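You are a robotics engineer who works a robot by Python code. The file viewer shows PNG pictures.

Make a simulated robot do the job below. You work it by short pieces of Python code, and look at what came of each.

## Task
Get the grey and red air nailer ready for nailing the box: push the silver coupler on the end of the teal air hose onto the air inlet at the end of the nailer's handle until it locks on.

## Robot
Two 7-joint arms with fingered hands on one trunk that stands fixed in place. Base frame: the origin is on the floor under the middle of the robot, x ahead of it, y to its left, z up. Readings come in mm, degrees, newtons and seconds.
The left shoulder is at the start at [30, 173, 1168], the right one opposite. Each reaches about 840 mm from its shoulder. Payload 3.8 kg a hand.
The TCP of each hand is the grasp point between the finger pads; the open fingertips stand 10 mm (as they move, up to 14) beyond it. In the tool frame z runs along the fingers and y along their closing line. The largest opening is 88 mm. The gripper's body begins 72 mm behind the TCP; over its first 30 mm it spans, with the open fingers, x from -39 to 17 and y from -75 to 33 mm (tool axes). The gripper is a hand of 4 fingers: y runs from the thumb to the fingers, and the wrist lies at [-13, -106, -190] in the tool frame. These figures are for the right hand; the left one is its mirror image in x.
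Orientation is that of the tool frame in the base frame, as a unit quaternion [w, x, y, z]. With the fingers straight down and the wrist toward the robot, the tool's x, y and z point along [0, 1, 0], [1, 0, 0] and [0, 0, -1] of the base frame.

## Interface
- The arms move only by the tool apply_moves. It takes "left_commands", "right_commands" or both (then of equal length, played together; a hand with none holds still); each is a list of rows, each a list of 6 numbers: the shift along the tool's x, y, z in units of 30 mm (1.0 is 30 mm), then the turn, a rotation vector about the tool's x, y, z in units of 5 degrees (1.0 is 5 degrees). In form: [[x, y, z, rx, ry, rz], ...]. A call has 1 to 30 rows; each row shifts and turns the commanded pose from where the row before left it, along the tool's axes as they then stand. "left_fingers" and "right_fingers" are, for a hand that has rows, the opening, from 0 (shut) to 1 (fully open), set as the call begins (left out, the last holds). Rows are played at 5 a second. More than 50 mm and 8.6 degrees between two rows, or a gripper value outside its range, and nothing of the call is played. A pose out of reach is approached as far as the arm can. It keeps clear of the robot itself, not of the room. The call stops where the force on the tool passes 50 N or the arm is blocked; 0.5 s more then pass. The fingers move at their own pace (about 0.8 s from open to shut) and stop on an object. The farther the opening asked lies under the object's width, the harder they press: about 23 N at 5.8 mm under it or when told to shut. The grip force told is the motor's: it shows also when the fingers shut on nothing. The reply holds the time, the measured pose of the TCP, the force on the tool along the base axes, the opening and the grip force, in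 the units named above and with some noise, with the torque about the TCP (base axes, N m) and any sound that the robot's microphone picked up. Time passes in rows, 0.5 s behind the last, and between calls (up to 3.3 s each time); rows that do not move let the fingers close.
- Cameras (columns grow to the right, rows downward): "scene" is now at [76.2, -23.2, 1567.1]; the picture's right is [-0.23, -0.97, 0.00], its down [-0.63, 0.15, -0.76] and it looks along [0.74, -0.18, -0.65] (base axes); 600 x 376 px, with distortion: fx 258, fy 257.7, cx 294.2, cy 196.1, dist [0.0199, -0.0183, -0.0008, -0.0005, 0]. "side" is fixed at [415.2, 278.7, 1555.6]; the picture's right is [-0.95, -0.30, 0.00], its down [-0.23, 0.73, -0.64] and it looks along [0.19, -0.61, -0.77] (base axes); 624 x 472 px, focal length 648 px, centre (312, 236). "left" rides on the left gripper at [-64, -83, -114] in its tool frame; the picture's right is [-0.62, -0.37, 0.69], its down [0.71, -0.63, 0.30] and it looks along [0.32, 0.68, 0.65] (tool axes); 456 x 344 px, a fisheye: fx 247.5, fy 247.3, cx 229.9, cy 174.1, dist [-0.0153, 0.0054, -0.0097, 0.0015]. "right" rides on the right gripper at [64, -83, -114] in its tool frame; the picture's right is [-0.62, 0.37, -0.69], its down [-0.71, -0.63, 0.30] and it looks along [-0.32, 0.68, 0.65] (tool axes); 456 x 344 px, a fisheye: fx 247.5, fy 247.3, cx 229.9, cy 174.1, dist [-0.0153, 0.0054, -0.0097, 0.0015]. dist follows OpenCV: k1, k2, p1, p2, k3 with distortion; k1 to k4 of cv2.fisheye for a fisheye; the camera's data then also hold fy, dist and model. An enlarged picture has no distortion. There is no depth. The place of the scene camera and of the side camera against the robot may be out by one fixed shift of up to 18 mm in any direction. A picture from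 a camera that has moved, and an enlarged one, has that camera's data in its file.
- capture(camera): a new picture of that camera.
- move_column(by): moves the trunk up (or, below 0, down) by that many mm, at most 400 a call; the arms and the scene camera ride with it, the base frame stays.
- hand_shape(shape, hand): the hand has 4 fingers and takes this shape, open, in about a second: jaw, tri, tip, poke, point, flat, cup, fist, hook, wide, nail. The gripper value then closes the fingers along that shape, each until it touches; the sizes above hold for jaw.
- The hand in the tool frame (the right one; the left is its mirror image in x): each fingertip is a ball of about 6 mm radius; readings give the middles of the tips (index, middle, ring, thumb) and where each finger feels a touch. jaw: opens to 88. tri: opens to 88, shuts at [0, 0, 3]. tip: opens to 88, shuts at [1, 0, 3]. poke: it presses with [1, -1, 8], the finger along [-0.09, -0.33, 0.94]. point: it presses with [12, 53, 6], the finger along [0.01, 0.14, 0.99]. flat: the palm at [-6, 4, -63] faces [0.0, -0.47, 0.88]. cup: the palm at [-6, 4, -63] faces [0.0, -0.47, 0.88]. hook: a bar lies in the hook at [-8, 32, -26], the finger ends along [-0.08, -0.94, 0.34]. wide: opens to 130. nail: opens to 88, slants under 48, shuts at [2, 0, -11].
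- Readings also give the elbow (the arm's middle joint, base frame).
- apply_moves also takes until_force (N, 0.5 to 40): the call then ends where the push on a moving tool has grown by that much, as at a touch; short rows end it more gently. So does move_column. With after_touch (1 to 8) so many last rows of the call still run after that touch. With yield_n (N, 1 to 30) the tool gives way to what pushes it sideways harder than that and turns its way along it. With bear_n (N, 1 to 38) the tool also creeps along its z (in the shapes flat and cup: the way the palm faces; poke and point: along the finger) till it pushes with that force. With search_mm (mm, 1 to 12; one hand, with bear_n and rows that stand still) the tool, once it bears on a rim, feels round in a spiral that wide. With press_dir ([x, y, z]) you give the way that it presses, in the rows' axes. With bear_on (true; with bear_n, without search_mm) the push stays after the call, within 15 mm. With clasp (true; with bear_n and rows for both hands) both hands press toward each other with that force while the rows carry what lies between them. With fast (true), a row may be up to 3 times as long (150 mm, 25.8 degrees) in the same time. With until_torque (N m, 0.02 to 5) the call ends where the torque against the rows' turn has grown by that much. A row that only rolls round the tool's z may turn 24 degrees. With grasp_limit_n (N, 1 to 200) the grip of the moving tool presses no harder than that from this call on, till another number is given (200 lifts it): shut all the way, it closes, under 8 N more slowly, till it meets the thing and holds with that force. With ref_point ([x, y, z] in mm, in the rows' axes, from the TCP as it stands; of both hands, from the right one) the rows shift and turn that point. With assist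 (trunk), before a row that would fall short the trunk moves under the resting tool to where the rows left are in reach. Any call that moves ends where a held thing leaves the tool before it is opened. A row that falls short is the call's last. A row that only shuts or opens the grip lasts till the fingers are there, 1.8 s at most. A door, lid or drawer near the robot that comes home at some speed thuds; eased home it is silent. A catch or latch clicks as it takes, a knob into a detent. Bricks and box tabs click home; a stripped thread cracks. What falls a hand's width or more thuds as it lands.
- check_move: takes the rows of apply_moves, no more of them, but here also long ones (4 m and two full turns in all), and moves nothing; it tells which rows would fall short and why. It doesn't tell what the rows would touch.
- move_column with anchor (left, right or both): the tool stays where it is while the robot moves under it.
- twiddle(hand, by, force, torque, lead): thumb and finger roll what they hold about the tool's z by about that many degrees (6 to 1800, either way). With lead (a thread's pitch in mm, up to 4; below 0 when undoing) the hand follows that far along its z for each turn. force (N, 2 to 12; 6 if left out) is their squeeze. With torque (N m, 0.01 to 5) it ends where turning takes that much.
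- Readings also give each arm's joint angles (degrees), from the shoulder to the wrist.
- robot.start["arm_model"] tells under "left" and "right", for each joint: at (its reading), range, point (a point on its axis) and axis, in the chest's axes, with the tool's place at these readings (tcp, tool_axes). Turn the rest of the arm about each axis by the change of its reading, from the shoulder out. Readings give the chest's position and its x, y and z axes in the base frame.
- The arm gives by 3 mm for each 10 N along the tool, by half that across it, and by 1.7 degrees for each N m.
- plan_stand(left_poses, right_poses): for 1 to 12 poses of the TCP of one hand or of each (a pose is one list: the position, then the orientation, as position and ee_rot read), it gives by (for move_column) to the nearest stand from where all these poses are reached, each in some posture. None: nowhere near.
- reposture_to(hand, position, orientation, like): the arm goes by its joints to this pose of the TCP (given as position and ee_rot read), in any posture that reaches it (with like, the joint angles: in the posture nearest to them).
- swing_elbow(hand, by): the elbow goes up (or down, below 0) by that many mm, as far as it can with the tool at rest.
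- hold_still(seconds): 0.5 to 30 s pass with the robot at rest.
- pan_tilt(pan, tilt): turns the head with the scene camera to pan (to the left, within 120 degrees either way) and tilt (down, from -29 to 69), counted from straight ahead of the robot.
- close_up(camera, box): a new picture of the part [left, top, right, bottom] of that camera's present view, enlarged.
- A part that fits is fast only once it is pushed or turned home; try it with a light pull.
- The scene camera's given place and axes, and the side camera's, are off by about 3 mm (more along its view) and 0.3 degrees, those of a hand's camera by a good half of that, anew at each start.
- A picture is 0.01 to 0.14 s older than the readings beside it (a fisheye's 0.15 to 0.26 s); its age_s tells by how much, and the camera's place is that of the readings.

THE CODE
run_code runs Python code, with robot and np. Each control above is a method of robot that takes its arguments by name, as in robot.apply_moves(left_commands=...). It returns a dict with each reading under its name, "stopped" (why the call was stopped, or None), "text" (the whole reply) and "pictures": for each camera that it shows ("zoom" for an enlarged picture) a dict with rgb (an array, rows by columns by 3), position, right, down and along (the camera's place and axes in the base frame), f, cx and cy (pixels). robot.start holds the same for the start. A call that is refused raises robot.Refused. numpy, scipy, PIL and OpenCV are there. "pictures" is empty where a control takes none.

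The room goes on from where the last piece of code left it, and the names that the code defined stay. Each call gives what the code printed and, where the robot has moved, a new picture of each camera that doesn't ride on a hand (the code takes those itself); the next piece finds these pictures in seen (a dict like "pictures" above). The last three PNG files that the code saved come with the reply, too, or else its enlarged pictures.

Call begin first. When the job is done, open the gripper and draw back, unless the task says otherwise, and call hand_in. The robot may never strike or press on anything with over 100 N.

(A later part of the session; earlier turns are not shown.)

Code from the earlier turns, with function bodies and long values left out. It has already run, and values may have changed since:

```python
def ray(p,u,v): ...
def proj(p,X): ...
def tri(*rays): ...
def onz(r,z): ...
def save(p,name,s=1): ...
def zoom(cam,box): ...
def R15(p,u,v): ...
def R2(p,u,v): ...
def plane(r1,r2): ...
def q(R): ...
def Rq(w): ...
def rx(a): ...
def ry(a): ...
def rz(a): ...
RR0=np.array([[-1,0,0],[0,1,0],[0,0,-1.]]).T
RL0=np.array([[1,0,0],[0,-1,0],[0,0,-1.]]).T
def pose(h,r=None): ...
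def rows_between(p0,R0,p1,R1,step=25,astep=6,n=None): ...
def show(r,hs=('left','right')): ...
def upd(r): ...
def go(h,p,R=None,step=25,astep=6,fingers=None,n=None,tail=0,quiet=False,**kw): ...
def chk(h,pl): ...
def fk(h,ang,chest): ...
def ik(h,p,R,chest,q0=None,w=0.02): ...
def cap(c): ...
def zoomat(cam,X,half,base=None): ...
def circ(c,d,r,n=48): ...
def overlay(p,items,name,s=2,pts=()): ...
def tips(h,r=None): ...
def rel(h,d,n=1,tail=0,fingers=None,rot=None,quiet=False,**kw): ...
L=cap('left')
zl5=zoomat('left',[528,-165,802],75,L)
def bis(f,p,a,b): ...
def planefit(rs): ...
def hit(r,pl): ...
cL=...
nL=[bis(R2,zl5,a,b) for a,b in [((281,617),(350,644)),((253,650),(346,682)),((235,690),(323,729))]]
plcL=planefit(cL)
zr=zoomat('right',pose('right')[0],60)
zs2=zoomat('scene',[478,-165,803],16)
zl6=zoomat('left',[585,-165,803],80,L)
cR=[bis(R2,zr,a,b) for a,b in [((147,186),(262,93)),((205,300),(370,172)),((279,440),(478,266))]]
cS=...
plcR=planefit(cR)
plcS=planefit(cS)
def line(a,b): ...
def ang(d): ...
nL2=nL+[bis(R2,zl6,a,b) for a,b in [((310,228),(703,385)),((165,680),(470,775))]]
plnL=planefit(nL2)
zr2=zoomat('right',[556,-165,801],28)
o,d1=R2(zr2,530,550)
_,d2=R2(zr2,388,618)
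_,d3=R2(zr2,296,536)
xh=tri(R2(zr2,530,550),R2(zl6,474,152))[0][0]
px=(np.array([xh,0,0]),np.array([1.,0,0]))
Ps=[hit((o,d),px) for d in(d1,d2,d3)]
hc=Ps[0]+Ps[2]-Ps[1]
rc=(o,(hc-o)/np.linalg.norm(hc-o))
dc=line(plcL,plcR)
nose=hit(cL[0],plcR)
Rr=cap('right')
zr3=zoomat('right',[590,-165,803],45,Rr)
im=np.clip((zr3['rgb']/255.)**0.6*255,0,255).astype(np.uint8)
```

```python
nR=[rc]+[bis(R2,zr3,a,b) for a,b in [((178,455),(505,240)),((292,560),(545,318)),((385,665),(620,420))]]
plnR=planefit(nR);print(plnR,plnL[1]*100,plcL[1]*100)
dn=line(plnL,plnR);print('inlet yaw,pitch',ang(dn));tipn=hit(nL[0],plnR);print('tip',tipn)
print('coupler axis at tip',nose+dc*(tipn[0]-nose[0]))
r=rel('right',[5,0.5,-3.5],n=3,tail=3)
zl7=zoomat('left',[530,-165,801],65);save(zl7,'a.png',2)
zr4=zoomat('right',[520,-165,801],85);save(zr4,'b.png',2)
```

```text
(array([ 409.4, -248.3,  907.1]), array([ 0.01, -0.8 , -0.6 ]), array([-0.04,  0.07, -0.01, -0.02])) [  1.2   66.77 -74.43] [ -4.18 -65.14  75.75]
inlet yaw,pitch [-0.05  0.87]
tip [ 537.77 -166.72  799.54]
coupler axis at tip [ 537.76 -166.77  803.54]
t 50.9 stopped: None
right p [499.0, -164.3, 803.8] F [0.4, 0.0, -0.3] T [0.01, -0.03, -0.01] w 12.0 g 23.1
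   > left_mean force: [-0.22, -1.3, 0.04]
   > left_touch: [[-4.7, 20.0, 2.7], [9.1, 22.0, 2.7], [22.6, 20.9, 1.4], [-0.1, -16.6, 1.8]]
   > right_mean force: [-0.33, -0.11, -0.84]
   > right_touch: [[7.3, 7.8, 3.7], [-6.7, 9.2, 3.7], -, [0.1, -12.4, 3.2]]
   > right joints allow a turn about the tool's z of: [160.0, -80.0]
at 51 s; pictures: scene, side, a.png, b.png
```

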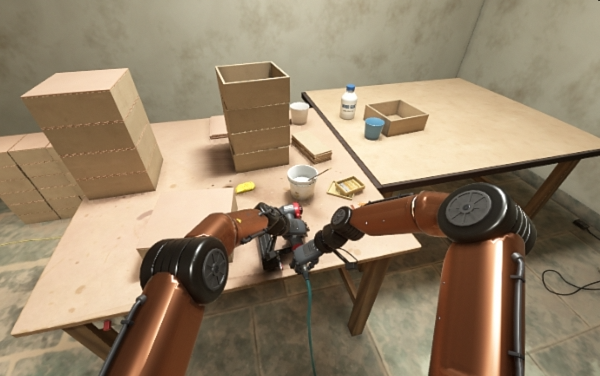

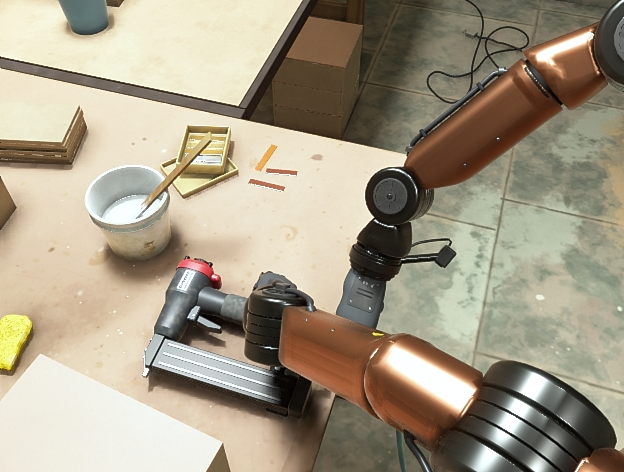

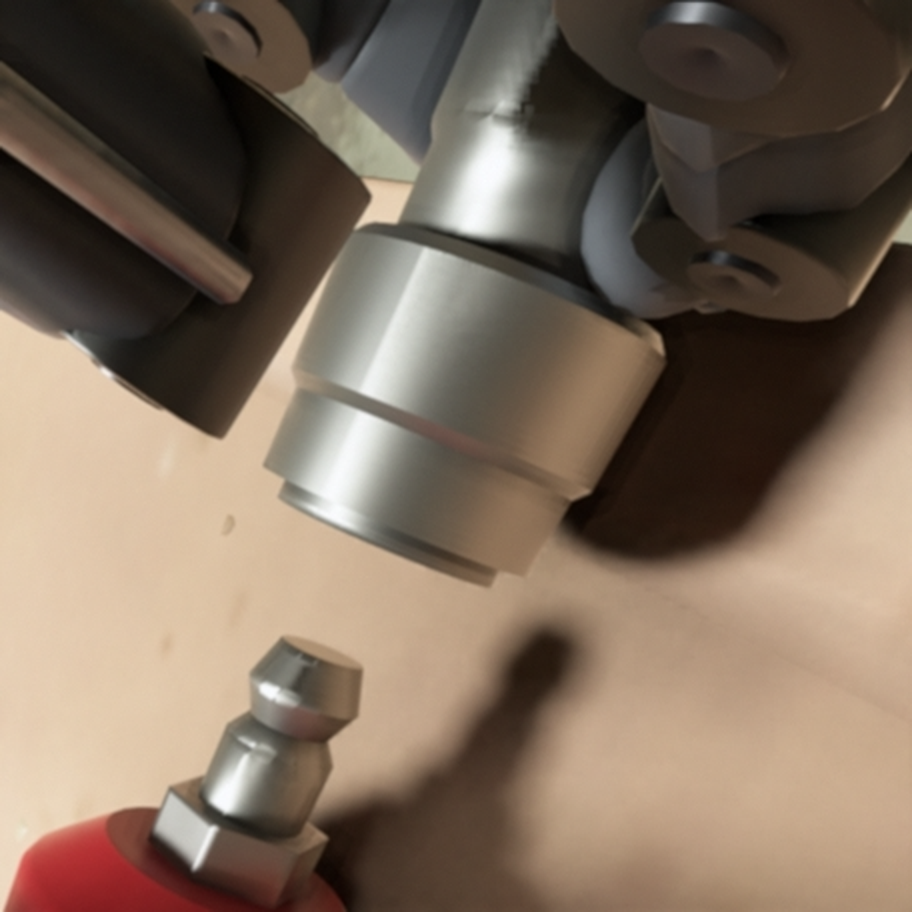

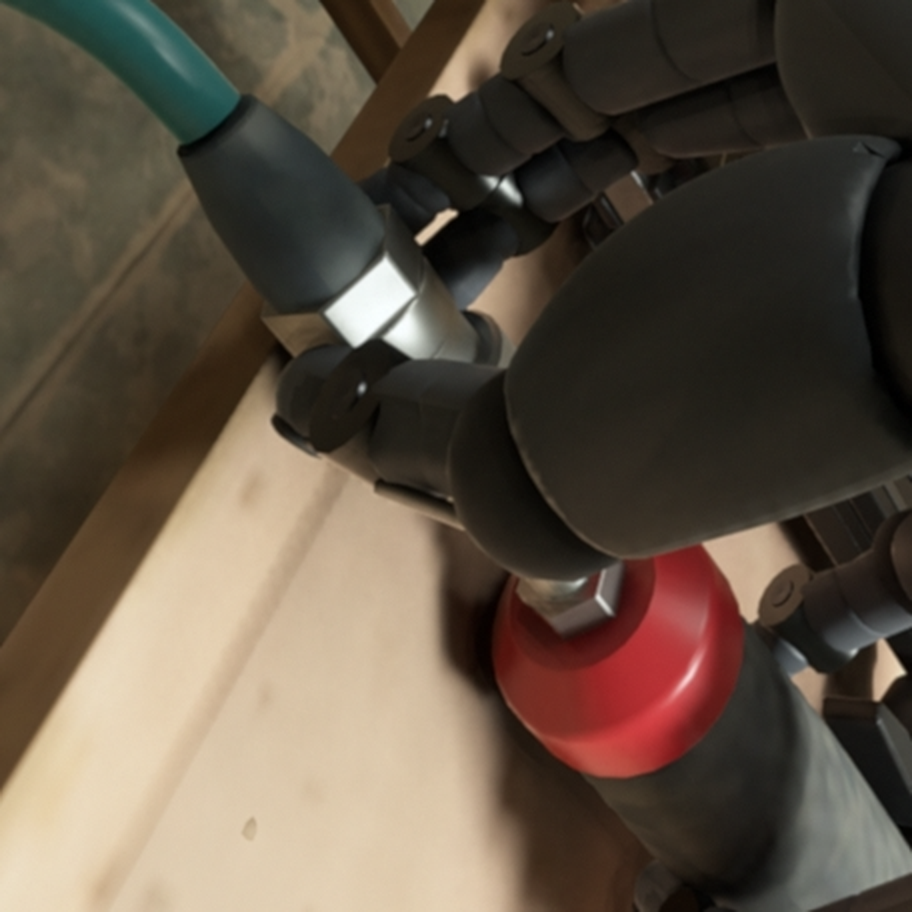

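```python
def measure(zl_,zr_,cl,cr,nl_tip,nr):
    cL=[bis(R2,zl_,a,b) for a,b in cl];cR=[bis(R2,zr_,a,b) for a,b in cr]
    a=planefit(cL);b=planefit(cR);dc=line(a,b);nose=hit(cL[0],b)
    nR=[bis(R2,zr_,u,v) for u,v in nr];pr=planefit(nR)
    t=hit(bis(R2,zl_,*nl_tip),pr)
    off=nose+dc*(t[0]-nose[0])-t
    print('coupler ang',ang(dc),'nose',nose,'tip',t,'offset',off,'res',a[2],b[2],pr[2]);return off
off=measure(zl7,zr4,[((278,498),(491,587)),((263,464),(527,574)),((293,372),(591,492)),((346,240),(666,363))],
 [((178,150),(252,94)),((218,232),(322,148)),((261,318),(387,204))],((285,635),(362,667)),
 [((507,705),(722,575)),((582,773),(745,623)),((645,850),(793,685))])
for i in range(3):
    r=upd(robot.hold_still(seconds=0.5));print(r['right_position'],r['right_ee_rot'],r['left_position'])
```

```text
coupler ang [-1.64  2.84] nose [ 527.86 -166.59  798.36] tip [ 538.   -168.48  798.  ] offset [-0.02  1.6   0.86] res [-0.02  0.05 -0.05  0.02] [ 0.02 -0.04  0.02] [ 0.02 -0.04  0.02]
[499.0, -164.3, 803.8] [0.091, 0.001, 0.996, 0.0] [625.3, -165.5, 801.1]
[499.0, -164.3, 803.8] [0.091, 0.001, 0.996, 0.0] [625.3, -165.5, 801.1]
[499.0, -164.3, 803.8] [0.091, 0.001, 0.996, 0.0] [625.3, -165.5, 801.1]
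at 52 s; pictures: scene, side
```

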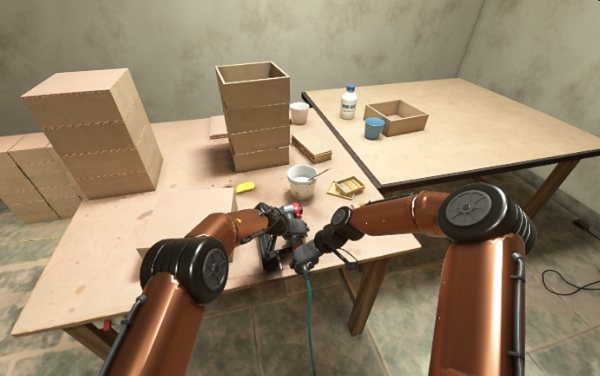

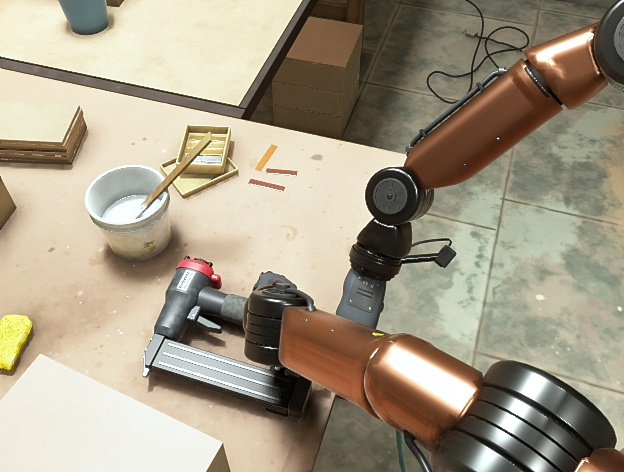

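```python
p,R=pose('right')
rot=rz(0.7)@ry(1.0)
nosev=np.array([31,0,-1.5])
d=np.array([6,-0.9,-0.5])+(nosev-rot@nosev)
r=rel('right',d,n=3,tail=2,rot=rot)
zl8=zoomat('left',[535,-165,800],55);save(zl8,'a.png',2)
AX=np.array([1,0,0.028]);AX/=np.linalg.norm(AX)
r=rel('right',AX*10,n=10,tail=2,until_force=5)
show(r,('left',))
zl9=zoomat('left',[535,-165,800],55);save(zl9,'b.png',2)
```

```text
t 54.1 stopped: None
right p [502.5, -165.8, 803.5] F [0.3, -0.1, -1.9] T [-0.02, -0.06, 0.01] w 12.0 g 23.2
   > left_mean force: [-0.71, -0.85, 0.14]
   > left_touch: [[-5.7, 19.4, 2.0], [8.4, 21.2, 2.7], [22.1, 20.2, 0.4], [1.8, -19.0, 1.8]]
   > right_mean force: [-0.11, -0.08, -1.24]
   > right_touch: [[7.4, 7.7, 2.8], [-5.4, 9.1, 3.3], -, [0.4, -12.3, 2.8]]
   > right joints allow a turn about the tool's z of: [160.0, -80.0]
t 56.6 stopped: None
right p [511.9, -165.9, 803.4] F [0.0, -0.3, -1.6] T [0.0, 0.02, 0.02] w 12.0 g 23.6
   > left_mean force: [0.04, -0.41, 0.07]
   > left_touch: [[-5.3, 20.0, 1.5], [9.0, 20.8, 3.4], [22.9, 20.4, 1.1], [-0.3, -17.6, 1.7]]
   > right_mean force: [0.18, 0.08, -1.27]
   > right_touch: [[7.6, 7.8, 3.2], [-5.9, 8.9, 3.4], -, [0.7, -11.4, 3.2]]
   > right joints allow a turn about the tool's z of: [160.0, -80.0]
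t 56.6 stopped: None
left p [625.4, -165.2, 801.1] F [-0.4, -0.5, -0.2] T [0.0, -0.03, -0.02] w 32.2 g 16.0
   > left_mean force: [0.04, -0.41, 0.07]
   > left_touch: [[-5.3, 20.0, 1.5], [9.0, 20.8, 3.4], [22.9, 20.4, 1.1], [-0.3, -17.6, 1.7]]
   > right_mean force: [0.18, 0.08, -1.27]
   > right_touch: [[7.6, 7.8, 3.2], [-5.9, 8.9, 3.4], -, [0.7, -11.4, 3.2]]
   > right joints allow a turn about the tool's z of: [160.0, -80.0]
at 57 s; pictures: scene, side, a.png, b.png
```

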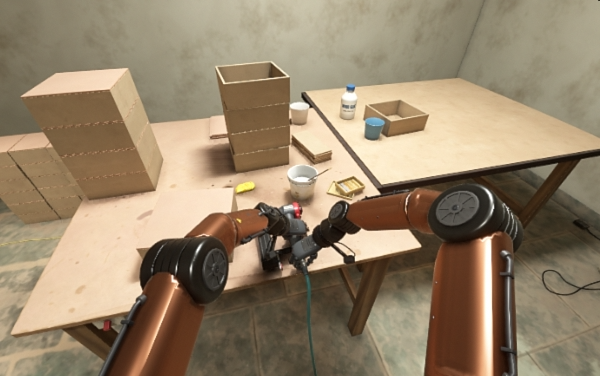

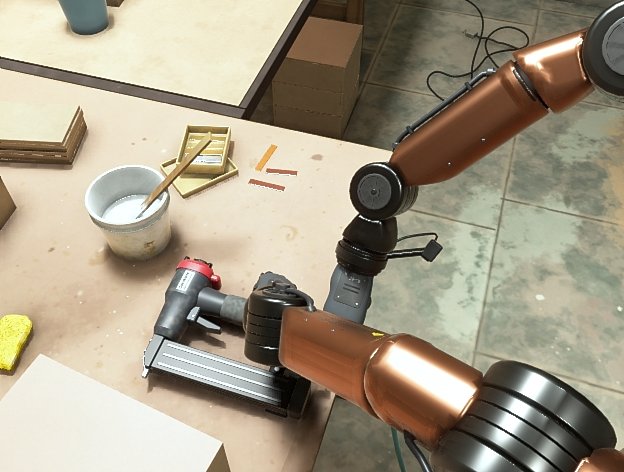

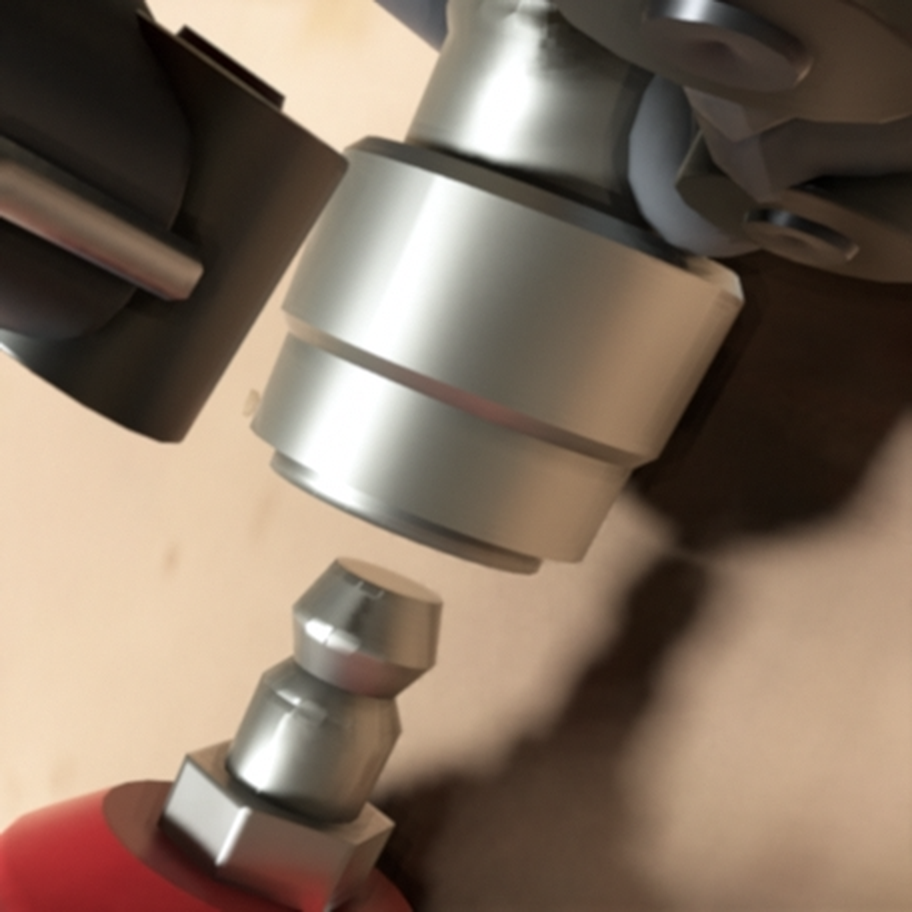

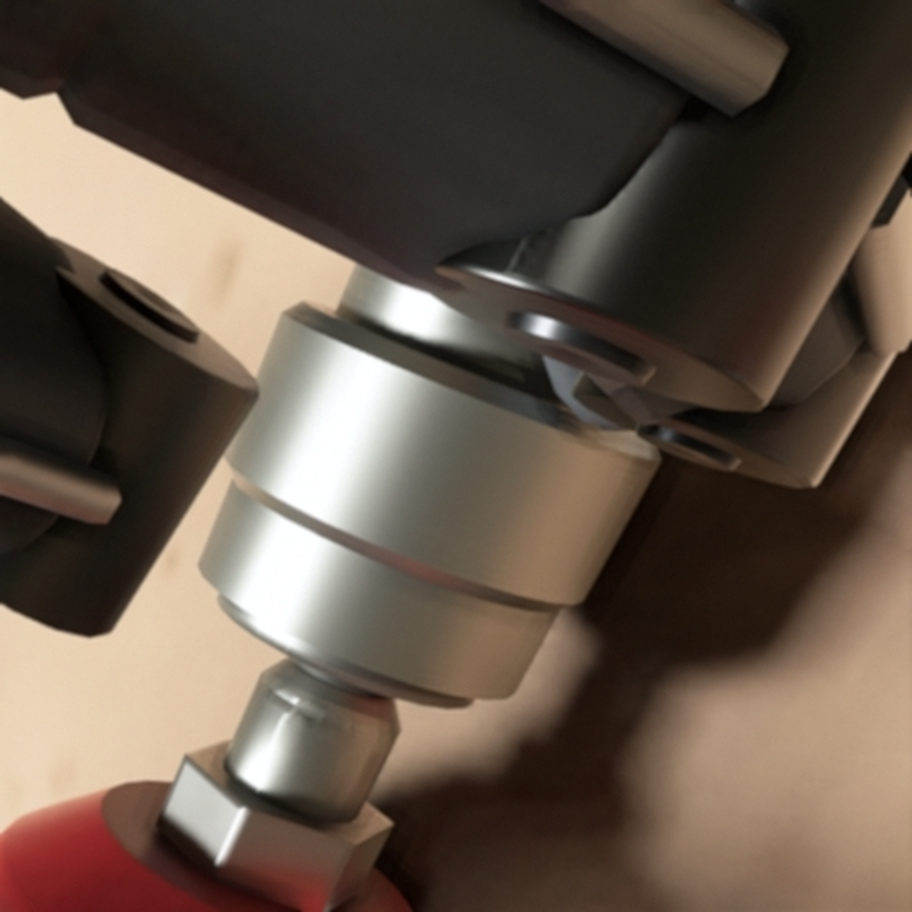

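```python
r=rel('right',AX*12,n=12,tail=2,until_force=8)
show(r,('left',))
zl10=zoomat('left',[545,-165,800],55);save(zl10,'a.png',2)
```

```text
t 59.9 stopped: None
right p [522.9, -164.3, 804.6] F [-2.8, -0.3, -1.1] T [-0.05, 0.0, 0.01] w 12.0 g 22.3
   > left_mean force: [2.3, 0.43, 0.03]
   > left_touch: [[-4.8, 18.8, 2.4], [10.1, 20.9, 2.8], [23.1, 19.9, 1.7], [-0.7, -17.8, 2.2]]
   > right_mean force: [-2.93, -1.03, -1.63]
   > right_touch: [[7.2, 8.0, 3.0], [-6.5, 8.6, 3.1], -, [-0.1, -12.1, 3.6]]
   > right joints allow a turn about the tool's z of: [150.0, -80.0]
   > heard: snap
t 59.9 stopped: None
left p [625.7, -165.4, 799.6] F [2.7, 0.9, -0.1] T [0.0, -0.02, -0.1] w 31.2 g 22.8
   > left_mean force: [2.3, 0.43, 0.03]
   > left_touch: [[-4.8, 18.8, 2.4], [10.1, 20.9, 2.8], [23.1, 19.9, 1.7], [-0.7, -17.8, 2.2]]
   > right_mean force: [-2.93, -1.03, -1.63]
   > right_touch: [[7.2, 8.0, 3.0], [-6.5, 8.6, 3.1], -, [-0.1, -12.1, 3.6]]
   > right joints allow a turn about the tool's z of: [150.0, -80.0]
   > heard: snap
at 60 s; pictures: scene, side, a.png
```

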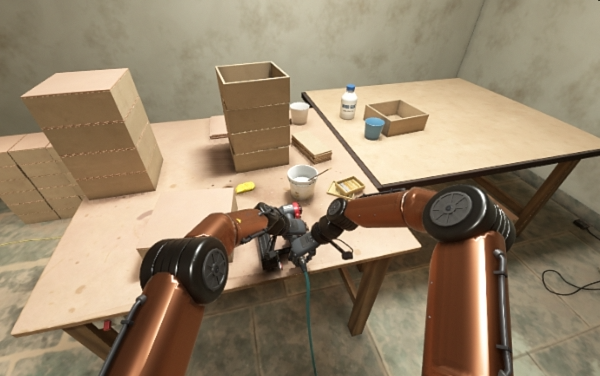

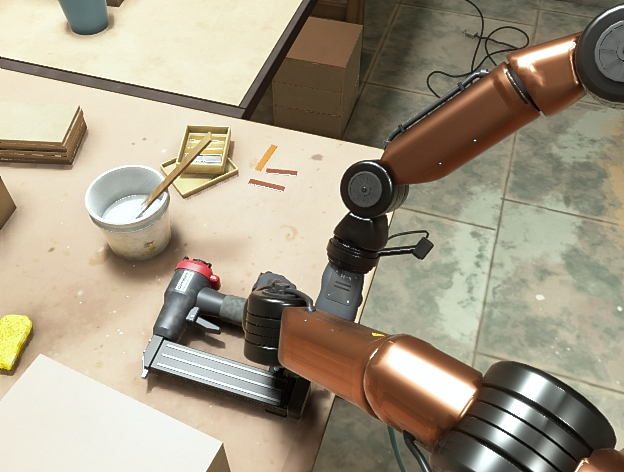

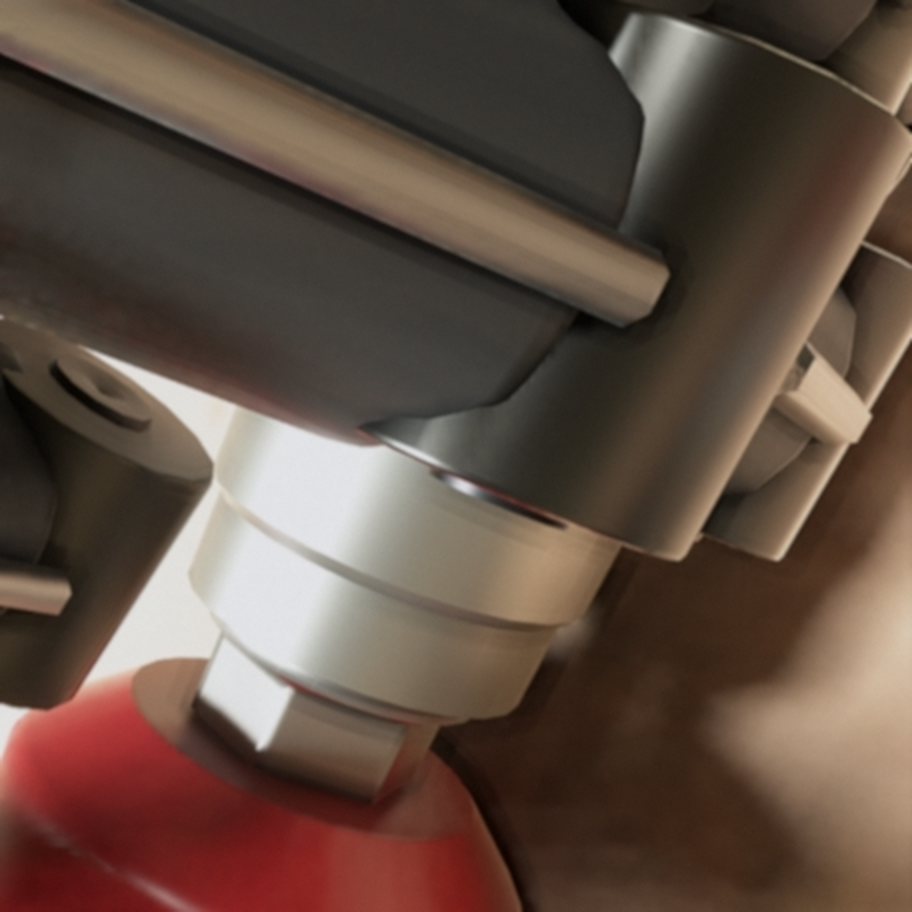

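```python
r=rel('right',AX*5,n=10,tail=2,until_force=10);show(r,('left',))
za=zoomat('left',[550,-165,800],50);save(za,'a.png',1.5)
r=rel('right',-AX*3,n=6,tail=2)
r=rel('right',-AX*6,n=12,tail=2,until_force=8);show(r,('left',))
zb=zoomat('left',[550,-165,800],50);save(zb,'b.png',1.5)
```

```text
t 62.5 stopped: None
right p [527.2, -165.2, 803.9] F [-10.6, 0.3, -0.3] T [-0.04, 0.02, 0.07] w 12.0 g 23.2
   > left_mean force: [7.13, -0.63, -0.07]
   > left_touch: [[-4.8, 19.4, 1.7], [9.6, 20.8, 3.3], [23.9, 20.0, 0.9], [1.5, -17.9, 2.2]]
   > right_mean force: [-10.25, 0.04, -0.49]
   > right_touch: [[7.2, 8.3, 3.1], [-6.7, 8.8, 2.7], -, [0.8, -12.0, 2.9]]
   > right joints allow a turn about the tool's z of: [150.0, -80.0]
t 62.5 stopped: None
left p [627.6, -165.5, 799.8] F [7.8, -0.8, -0.1] T [0.07, 0.0, -0.03] w 30.1 g 22.6
   > left_mean force: [7.13, -0.63, -0.07]
   > left_touch: [[-4.8, 19.4, 1.7], [9.6, 20.8, 3.3], [23.9, 20.0, 0.9], [1.5, -17.9, 2.2]]
   > right_mean force: [-10.25, 0.04, -0.49]
   > right_touch: [[7.2, 8.3, 3.1], [-6.7, 8.8, 2.7], -, [0.8, -12.0, 2.9]]
   > right joints allow a turn about the tool's z of: [150.0, -80.0]
t 64.3 stopped: None
right p [523.5, -164.0, 804.0] F [-4.8, -0.3, -1.4] T [-0.03, -0.01, 0.03] w 12.0 g 23.0
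   > left_mean force: [4.78, 0.01, -0.07]
   > left_touch: [[-3.6, 19.2, 2.1], [8.7, 20.5, 3.1], [22.8, 19.3, 1.6], [1.3, -18.0, 2.1]]
   > right_mean force: [-4.7, 0.0, -1.03]
   > right_touch: [[6.6, 9.2, 3.2], [-6.3, 8.9, 2.4], -, [1.1, -12.6, 3.3]]
   > right joints allow a turn about the tool's z of: [150.0, -80.0]
t 67.3 stopped: None
right p [521.9, -165.7, 805.1] F [3.1, -1.2, -1.7] T [0.0, 0.02, -0.01] w 12.0 g 22.6
   > left_mean force: [-2.54, 0.95, 0.12]
   > left_touch: [[-4.0, 18.8, 1.8], [9.3, 20.8, 3.4], [23.2, 20.3, -0.3], [-0.1, -17.6, 2.3]]
   > right_mean force: [2.63, -0.89, -1.4]
   > right_touch: [[6.6, 8.4, 2.9], [-7.1, 8.6, 3.1], -, [0.0, -12.5, 2.9]]
   > right joints allow a turn about the tool's z of: [150.0, -80.0]
t 67.3 stopped: None
left p [625.0, -165.1, 800.4] F [-2.6, -0.5, -0.2] T [0.07, -0.06, -0.12] w 29.6 g 22.8
   > left_mean force: [-2.54, 0.95, 0.12]
   > left_touch: [[-4.0, 18.8, 1.8], [9.3, 20.8, 3.4], [23.2, 20.3, -0.3], [-0.1, -17.6, 2.3]]
   > right_mean force: [2.63, -0.89, -1.4]
   > right_touch: [[6.6, 8.4, 2.9], [-7.1, 8.6, 3.1], -, [0.0, -12.5, 2.9]]
   > right joints allow a turn about the tool's z of: [150.0, -80.0]
at 67 s; pictures: scene, side, a.png, b.png
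```

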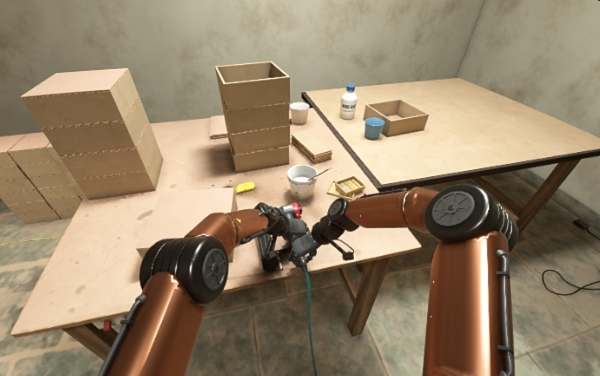

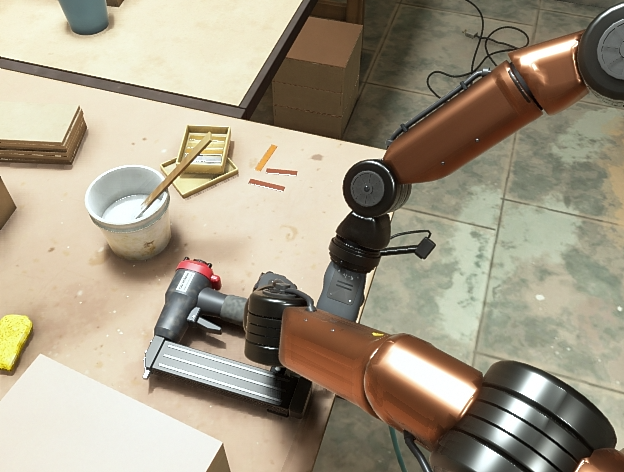

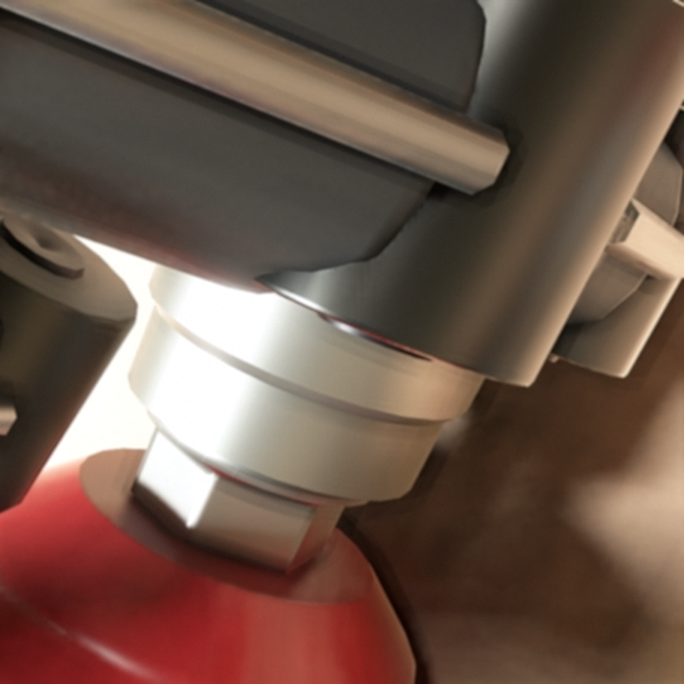

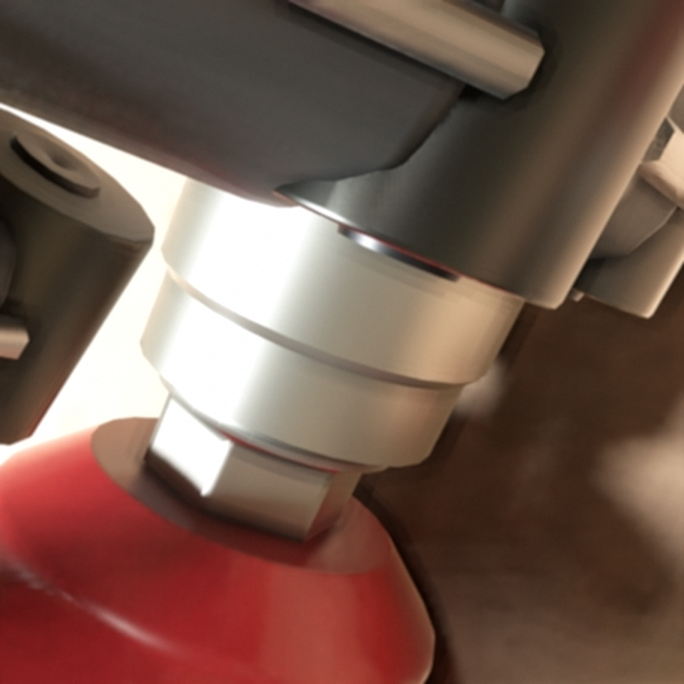

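```python
r=rel('right',-AX*6,n=12,tail=2,until_force=6);show(r,('left',))
zb=zoomat('left',[550,-165,800],50);save(zb,'a.png',1.5)
F=r.get('right_mean force',r['right_wrist_force'])
r=rel('right',AX*min(7,F[0]*0.62),n=8,tail=3);show(r,('left',))
```

```text
t 70.3 stopped: None
right p [516.9, -166.4, 805.9] F [9.0, -0.4, -2.2] T [0.04, -0.03, -0.03] w 11.5 g 23.0
   > left_mean force: [-7.9, 1.16, -0.18]
   > left_touch: [[-4.6, 18.5, 2.7], [8.2, 20.1, 2.6], [22.4, 20.0, 1.3], [-0.8, -18.4, 1.8]]
   > right_mean force: [8.4, -1.25, -2.19]
   > right_touch: [[8.9, 8.1, 2.8], [-6.8, 8.4, 2.3], -, [-0.2, -11.9, 3.0]]
   > right joints allow a turn about the tool's z of: [150.0, -80.0]
t 70.3 stopped: None
left p [622.8, -167.3, 800.4] F [-7.8, 1.4, -1.0] T [0.0, -0.01, -0.13] w 29.6 g 22.9
   > left_mean force: [-7.9, 1.16, -0.18]
   > left_touch: [[-4.6, 18.5, 2.7], [8.2, 20.1, 2.6], [22.4, 20.0, 1.3], [-0.8, -18.4, 1.8]]
   > right_mean force: [8.4, -1.25, -2.19]
   > right_touch: [[8.9, 8.1, 2.8], [-6.8, 8.4, 2.3], -, [-0.2, -11.9, 3.0]]
   > right joints allow a turn about the tool's z of: [150.0, -80.0]
t 72.6 stopped: None
right p [519.5, -165.1, 805.2] F [3.1, -1.2, -0.9] T [-0.01, -0.01, 0.03] w 11.9 g 23.0
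   > left_mean force: [-5.37, 0.69, -0.12]
   > left_touch: [[-4.1, 19.0, 2.1], [8.5, 20.8, 2.7], [22.3, 19.8, 1.1], [-0.4, -18.2, 2.3]]
   > right_mean force: [2.44, -1.66, -0.53]
   > right_touch: [[8.1, 7.9, 3.0], [-6.8, 8.2, 3.5], -, [0.3, -12.2, 2.8]]
   > right joints allow a turn about the tool's z of: [150.0, -80.0]
t 72.6 stopped: None
left p [622.9, -166.2, 800.0] F [-5.0, 0.8, -1.0] T [0.05, -0.02, -0.08] w 29.2 g 23.0
   > left_mean force: [-5.37, 0.69, -0.12]
   > left_touch: [[-4.1, 19.0, 2.1], [8.5, 20.8, 2.7], [22.3, 19.8, 1.1], [-0.4, -18.2, 2.3]]
   > right_mean force: [2.44, -1.66, -0.53]
   > right_touch: [[8.1, 7.9, 3.0], [-6.8, 8.2, 3.5], -, [0.3, -12.2, 2.8]]
   > right joints allow a turn about the tool's z of: [150.0, -80.0]
at 73 s; pictures: scene, side, a.png
```

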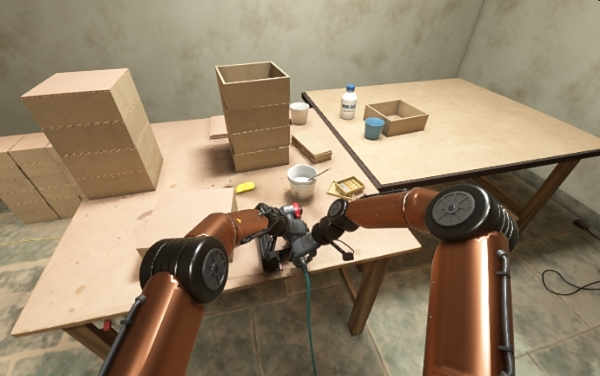

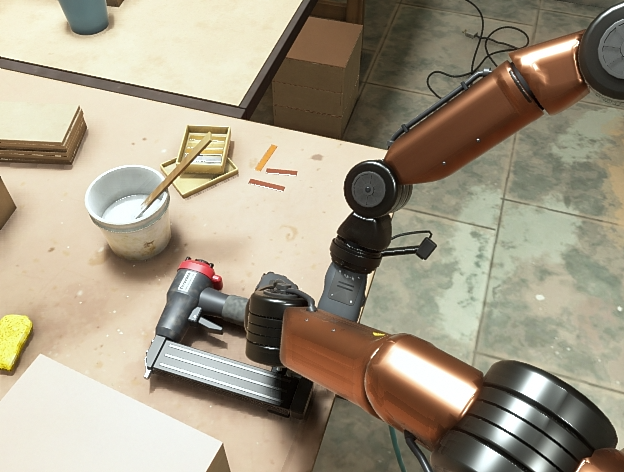

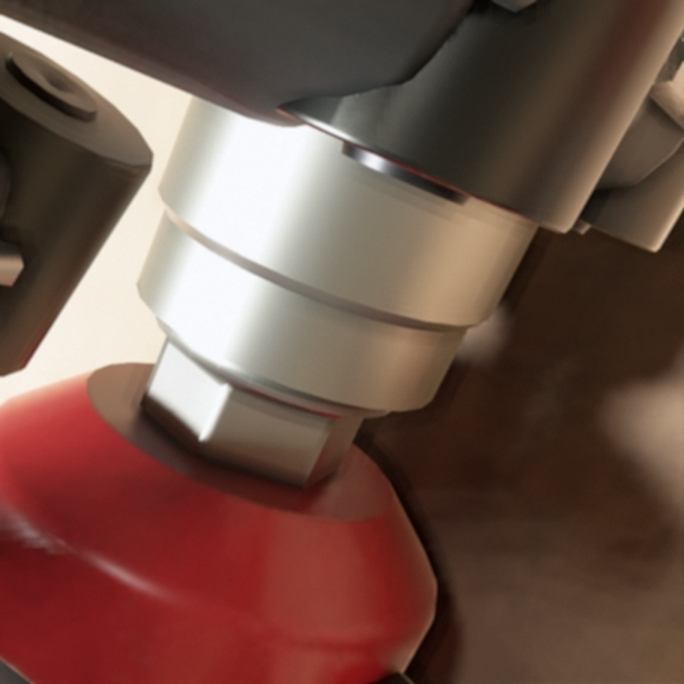

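```python
r=rel('right',AX*3.5,n=5,tail=3)
r=upd(robot.apply_moves(right_commands=[[0]*6]*5,right_fingers=0.42));show(r)
r=rel('right',[-3,-2,30],n=8,until_force=6)
r=rel('right',[-15,-60,30],n=8,until_force=6)
r=rel('right',[-20,-100,60],n=10)
save(cap('left'),'a.png',2)
```

```text
t 74.3 stopped: None
right p [522.9, -165.2, 807.3] F [-0.8, 0.6, -1.3] T [-0.04, -0.04, 0.04] w 11.9 g 22.6
   > left_mean force: [-1.34, 0.32, -0.1]
   > left_touch: [[-3.6, 17.9, 1.4], [10.0, 19.7, 2.5], [21.6, 20.0, 0.7], [0.1, -18.5, 2.3]]
   > right_mean force: [-1.01, -0.26, -0.75]
   > right_touch: [[7.5, 7.6, 2.2], [-6.4, 9.6, 3.6], -, [1.4, -11.1, 3.3]]
   > right joints allow a turn about the tool's z of: [150.0, -80.0]
t 76.3 stopped: None
left p [625.5, -165.4, 799.3] F [-0.7, -0.2, -1.0] T [0.04, -0.05, -0.06] w 28.5 g 22.8
right p [523.7, -165.8, 804.5] F [0.3, -0.9, 0.8] T [-0.01, -0.02, 0.01] w 37.1 g 0.0
   > left_mean force: [-0.5, -0.29, -0.11]
   > left_touch: [[-4.6, 18.9, 2.4], [8.9, 21.2, 2.7], [21.8, 20.6, 1.7], [0.6, -17.3, 2.0]]
   > right_mean force: [-0.22, 0.23, -0.35]
   > right joints allow a turn about the tool's z of: [150.0, -80.0]
t 78.4 stopped: None
right p [519.1, -168.1, 835.5] F [1.0, 0.3, -0.3] T [0.0, 0.01, 0.0] w 37.1 g 0.1
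   > left_touch: [[-3.6, 19.3, 2.1], [9.7, 21.0, 3.0], [23.0, 20.2, 1.1], [0.5, -17.2, 1.6]]
   > right joints allow a turn about the tool's z of: [140.0, -90.0]
t 81.5 stopped: None
right p [503.5, -226.8, 865.1] F [-0.1, 0.7, 0.3] T [-0.01, 0.0, 0.01] w 37.1 g 0.1
   > left_touch: [[-4.0, 19.5, 2.2], [9.3, 20.9, 2.8], [22.9, 20.0, 1.0], [-0.4, -17.4, 1.9]]
   > right joints allow a turn about the tool's z of: [360.0, -120.0]
t 83.9 stopped: None
right p [484.6, -327.7, 924.8] F [0.3, -1.4, 0.8] T [0.01, -0.01, -0.02] w 37.1 g 0.0
   > left_touch: [[-4.2, 18.4, 1.4], [9.1, 21.8, 3.3], [24.1, 19.8, 1.4], [0.2, -18.3, 1.7]]
   > right joints allow a turn about the tool's z of: [360.0, -100.0]
at 84 s; pictures: scene, side, a.png
```

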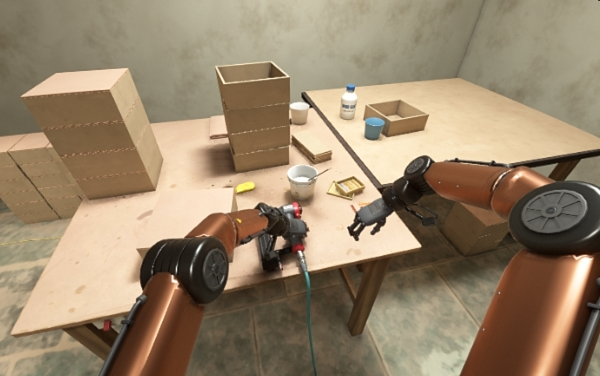

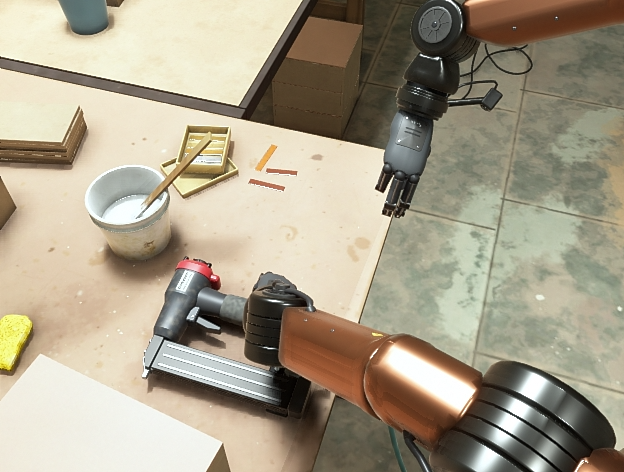

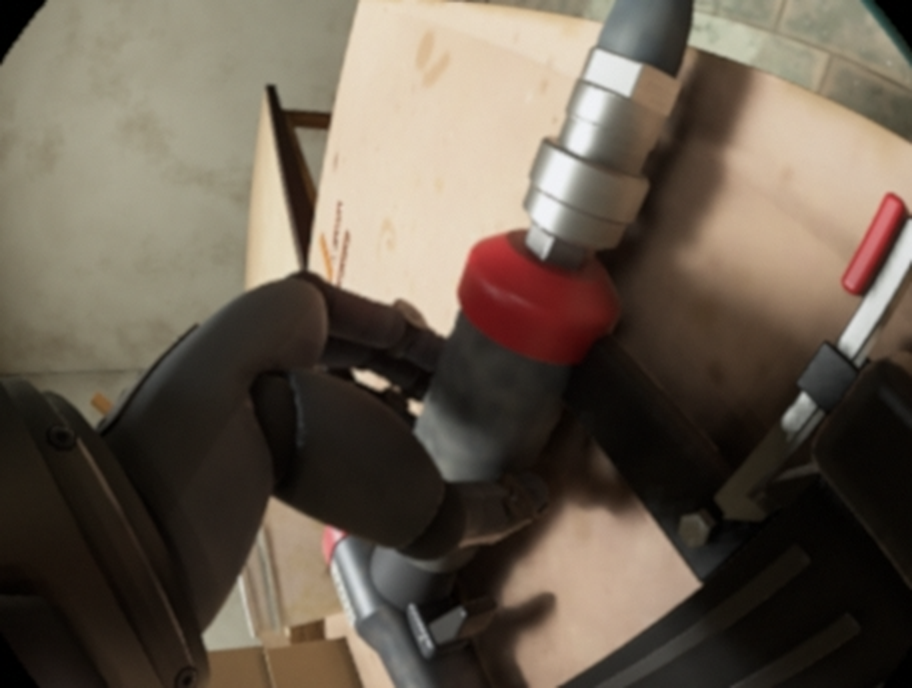

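```python
r=upd(robot.apply_moves(left_commands=[[0]*6]*5,left_fingers=0.68));show(r,('left',))
r=rel('left',[-14,0,60],n=10,until_force=6)
r=rel('left',[-40,30,70],n=8)
r=go('left',[480,110,990],rz(60)@ry(-10)@RL0,step=20,astep=5,fingers=1.0)
r=go('right',[445,-398,990],rz(-45)@RR0,step=20,astep=5,fingers=1.0)
r=upd(robot.hold_still(seconds=3));show(r)
save(zoomat('side',[540,-165,801],55),'a.png',1.5)
save(zoom('side',[130,220,410,430]),'b.png',1.5)
save(zoomat('scene',[600,-150,801],70),'c.png',1.5)
```

```text
t 85.6 stopped: None
left p [626.2, -164.2, 800.8] F [-0.5, 0.1, 0.0] T [0.03, -0.01, 0.0] w 60.8 g 0.1
   > left_mean force: [-0.13, -0.07, -1.52]
   > right_mean force: [-0.18, 0.04, -0.01]
   > left joints allow a turn about the tool's z of: [20.0, -140.0]
t 88.5 stopped: None
left p [612.7, -165.7, 861.6] F [-0.5, -0.4, -0.6] T [0.02, -0.02, 0.0] w 60.8 g 0.0
   > left joints allow a turn about the tool's z of: [30.0, -150.0]
t 90.5 stopped: None
left p [572.2, -134.0, 929.9] F [-0.2, -0.3, 0.7] T [-0.04, 0.01, 0.01] w 60.8 g 0.0
   > left joints allow a turn about the tool's z of: [60.0, -180.0]
t 93.8 stopped: None
left p [479.6, 108.9, 989.9] F [0.6, -0.7, 0.0] T [0.0, 0.0, 0.03] w 88.0 g 0.1
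   > left joints allow a turn about the tool's z of: [320.0, -60.0]
t 96.2 stopped: None
right p [445.3, -397.9, 990.8] F [0.0, -0.8, 0.3] T [-0.01, 0.0, 0.03] w 87.2 g 0.1
   > right joints allow a turn about the tool's z of: [50.0, -110.0]
t 99.2 stopped: None
left p [479.8, 108.6, 989.8] F [0.1, 0.2, 0.8] T [-0.02, -0.06, -0.01] w 88.0 g 0.1
right p [445.2, -397.9, 990.8] F [0.0, -0.4, -0.6] T [0.04, 0.04, 0.01] w 87.2 g 0.1
   > left_mean force: [0.02, 0.11, 0.07]
   > right_mean force: [0.15, -0.08, -0.05]
at 99 s; pictures: scene, side, a.png, b.png, c.png
```

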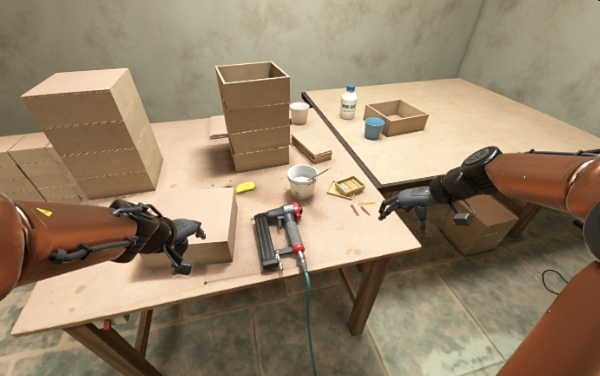

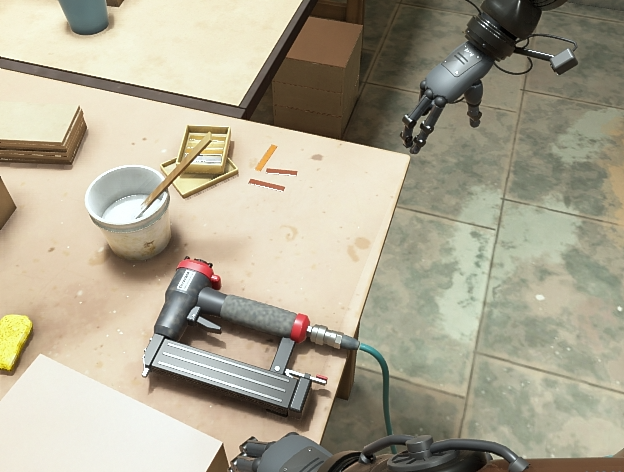

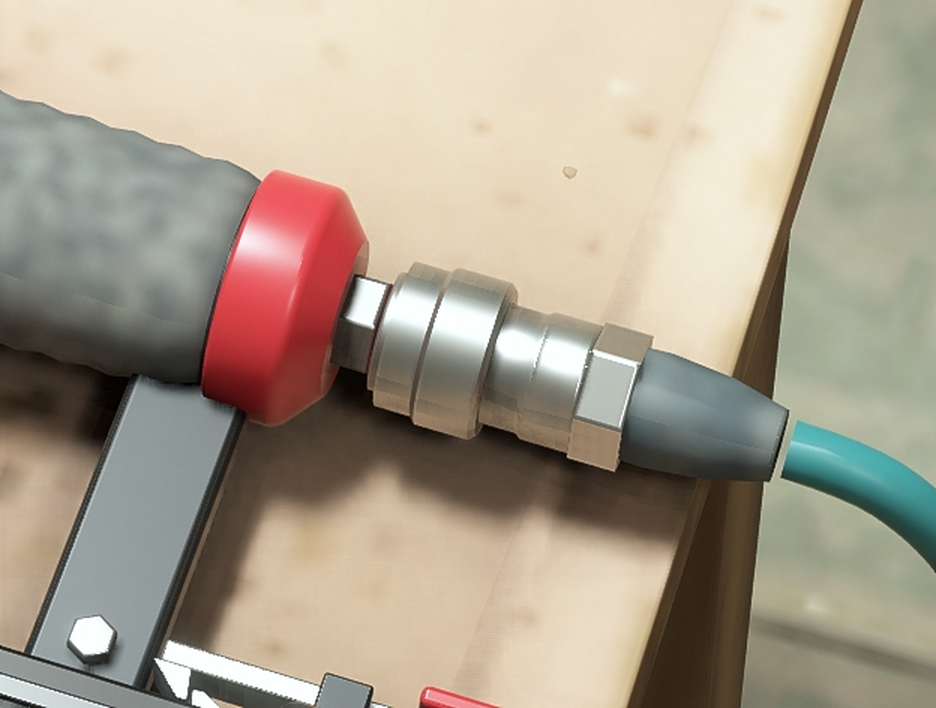

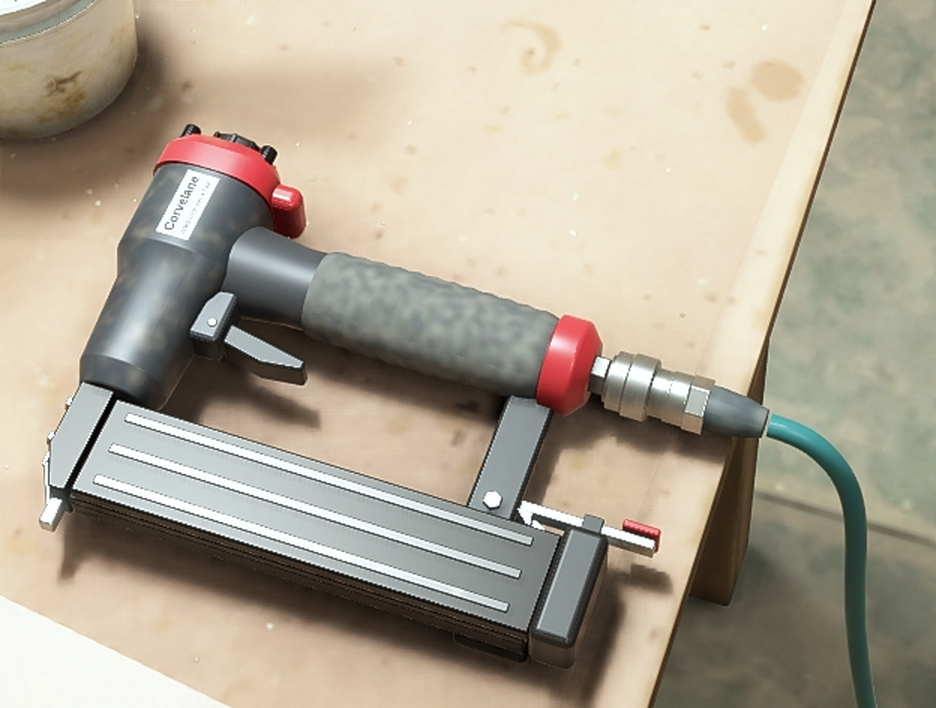

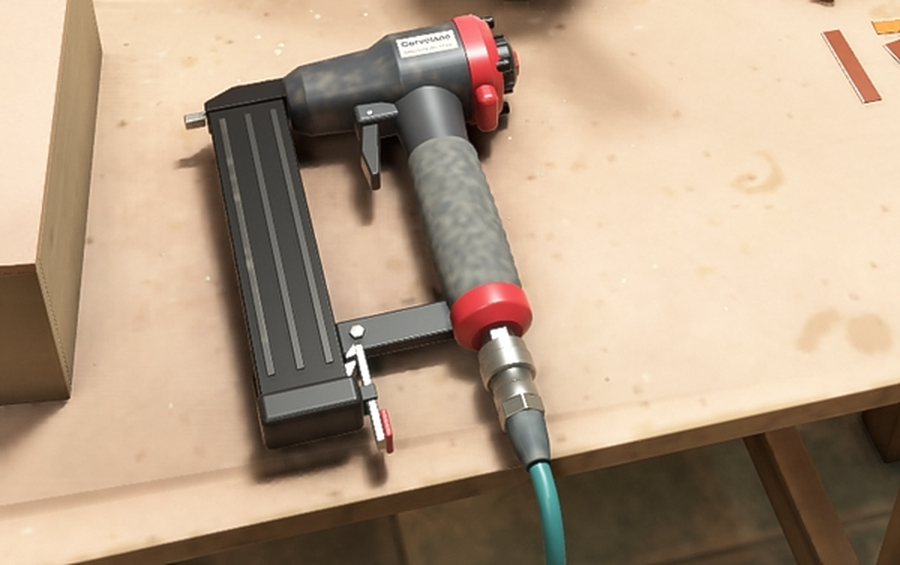

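Request:
hand_in()

```text
Handed in.
```

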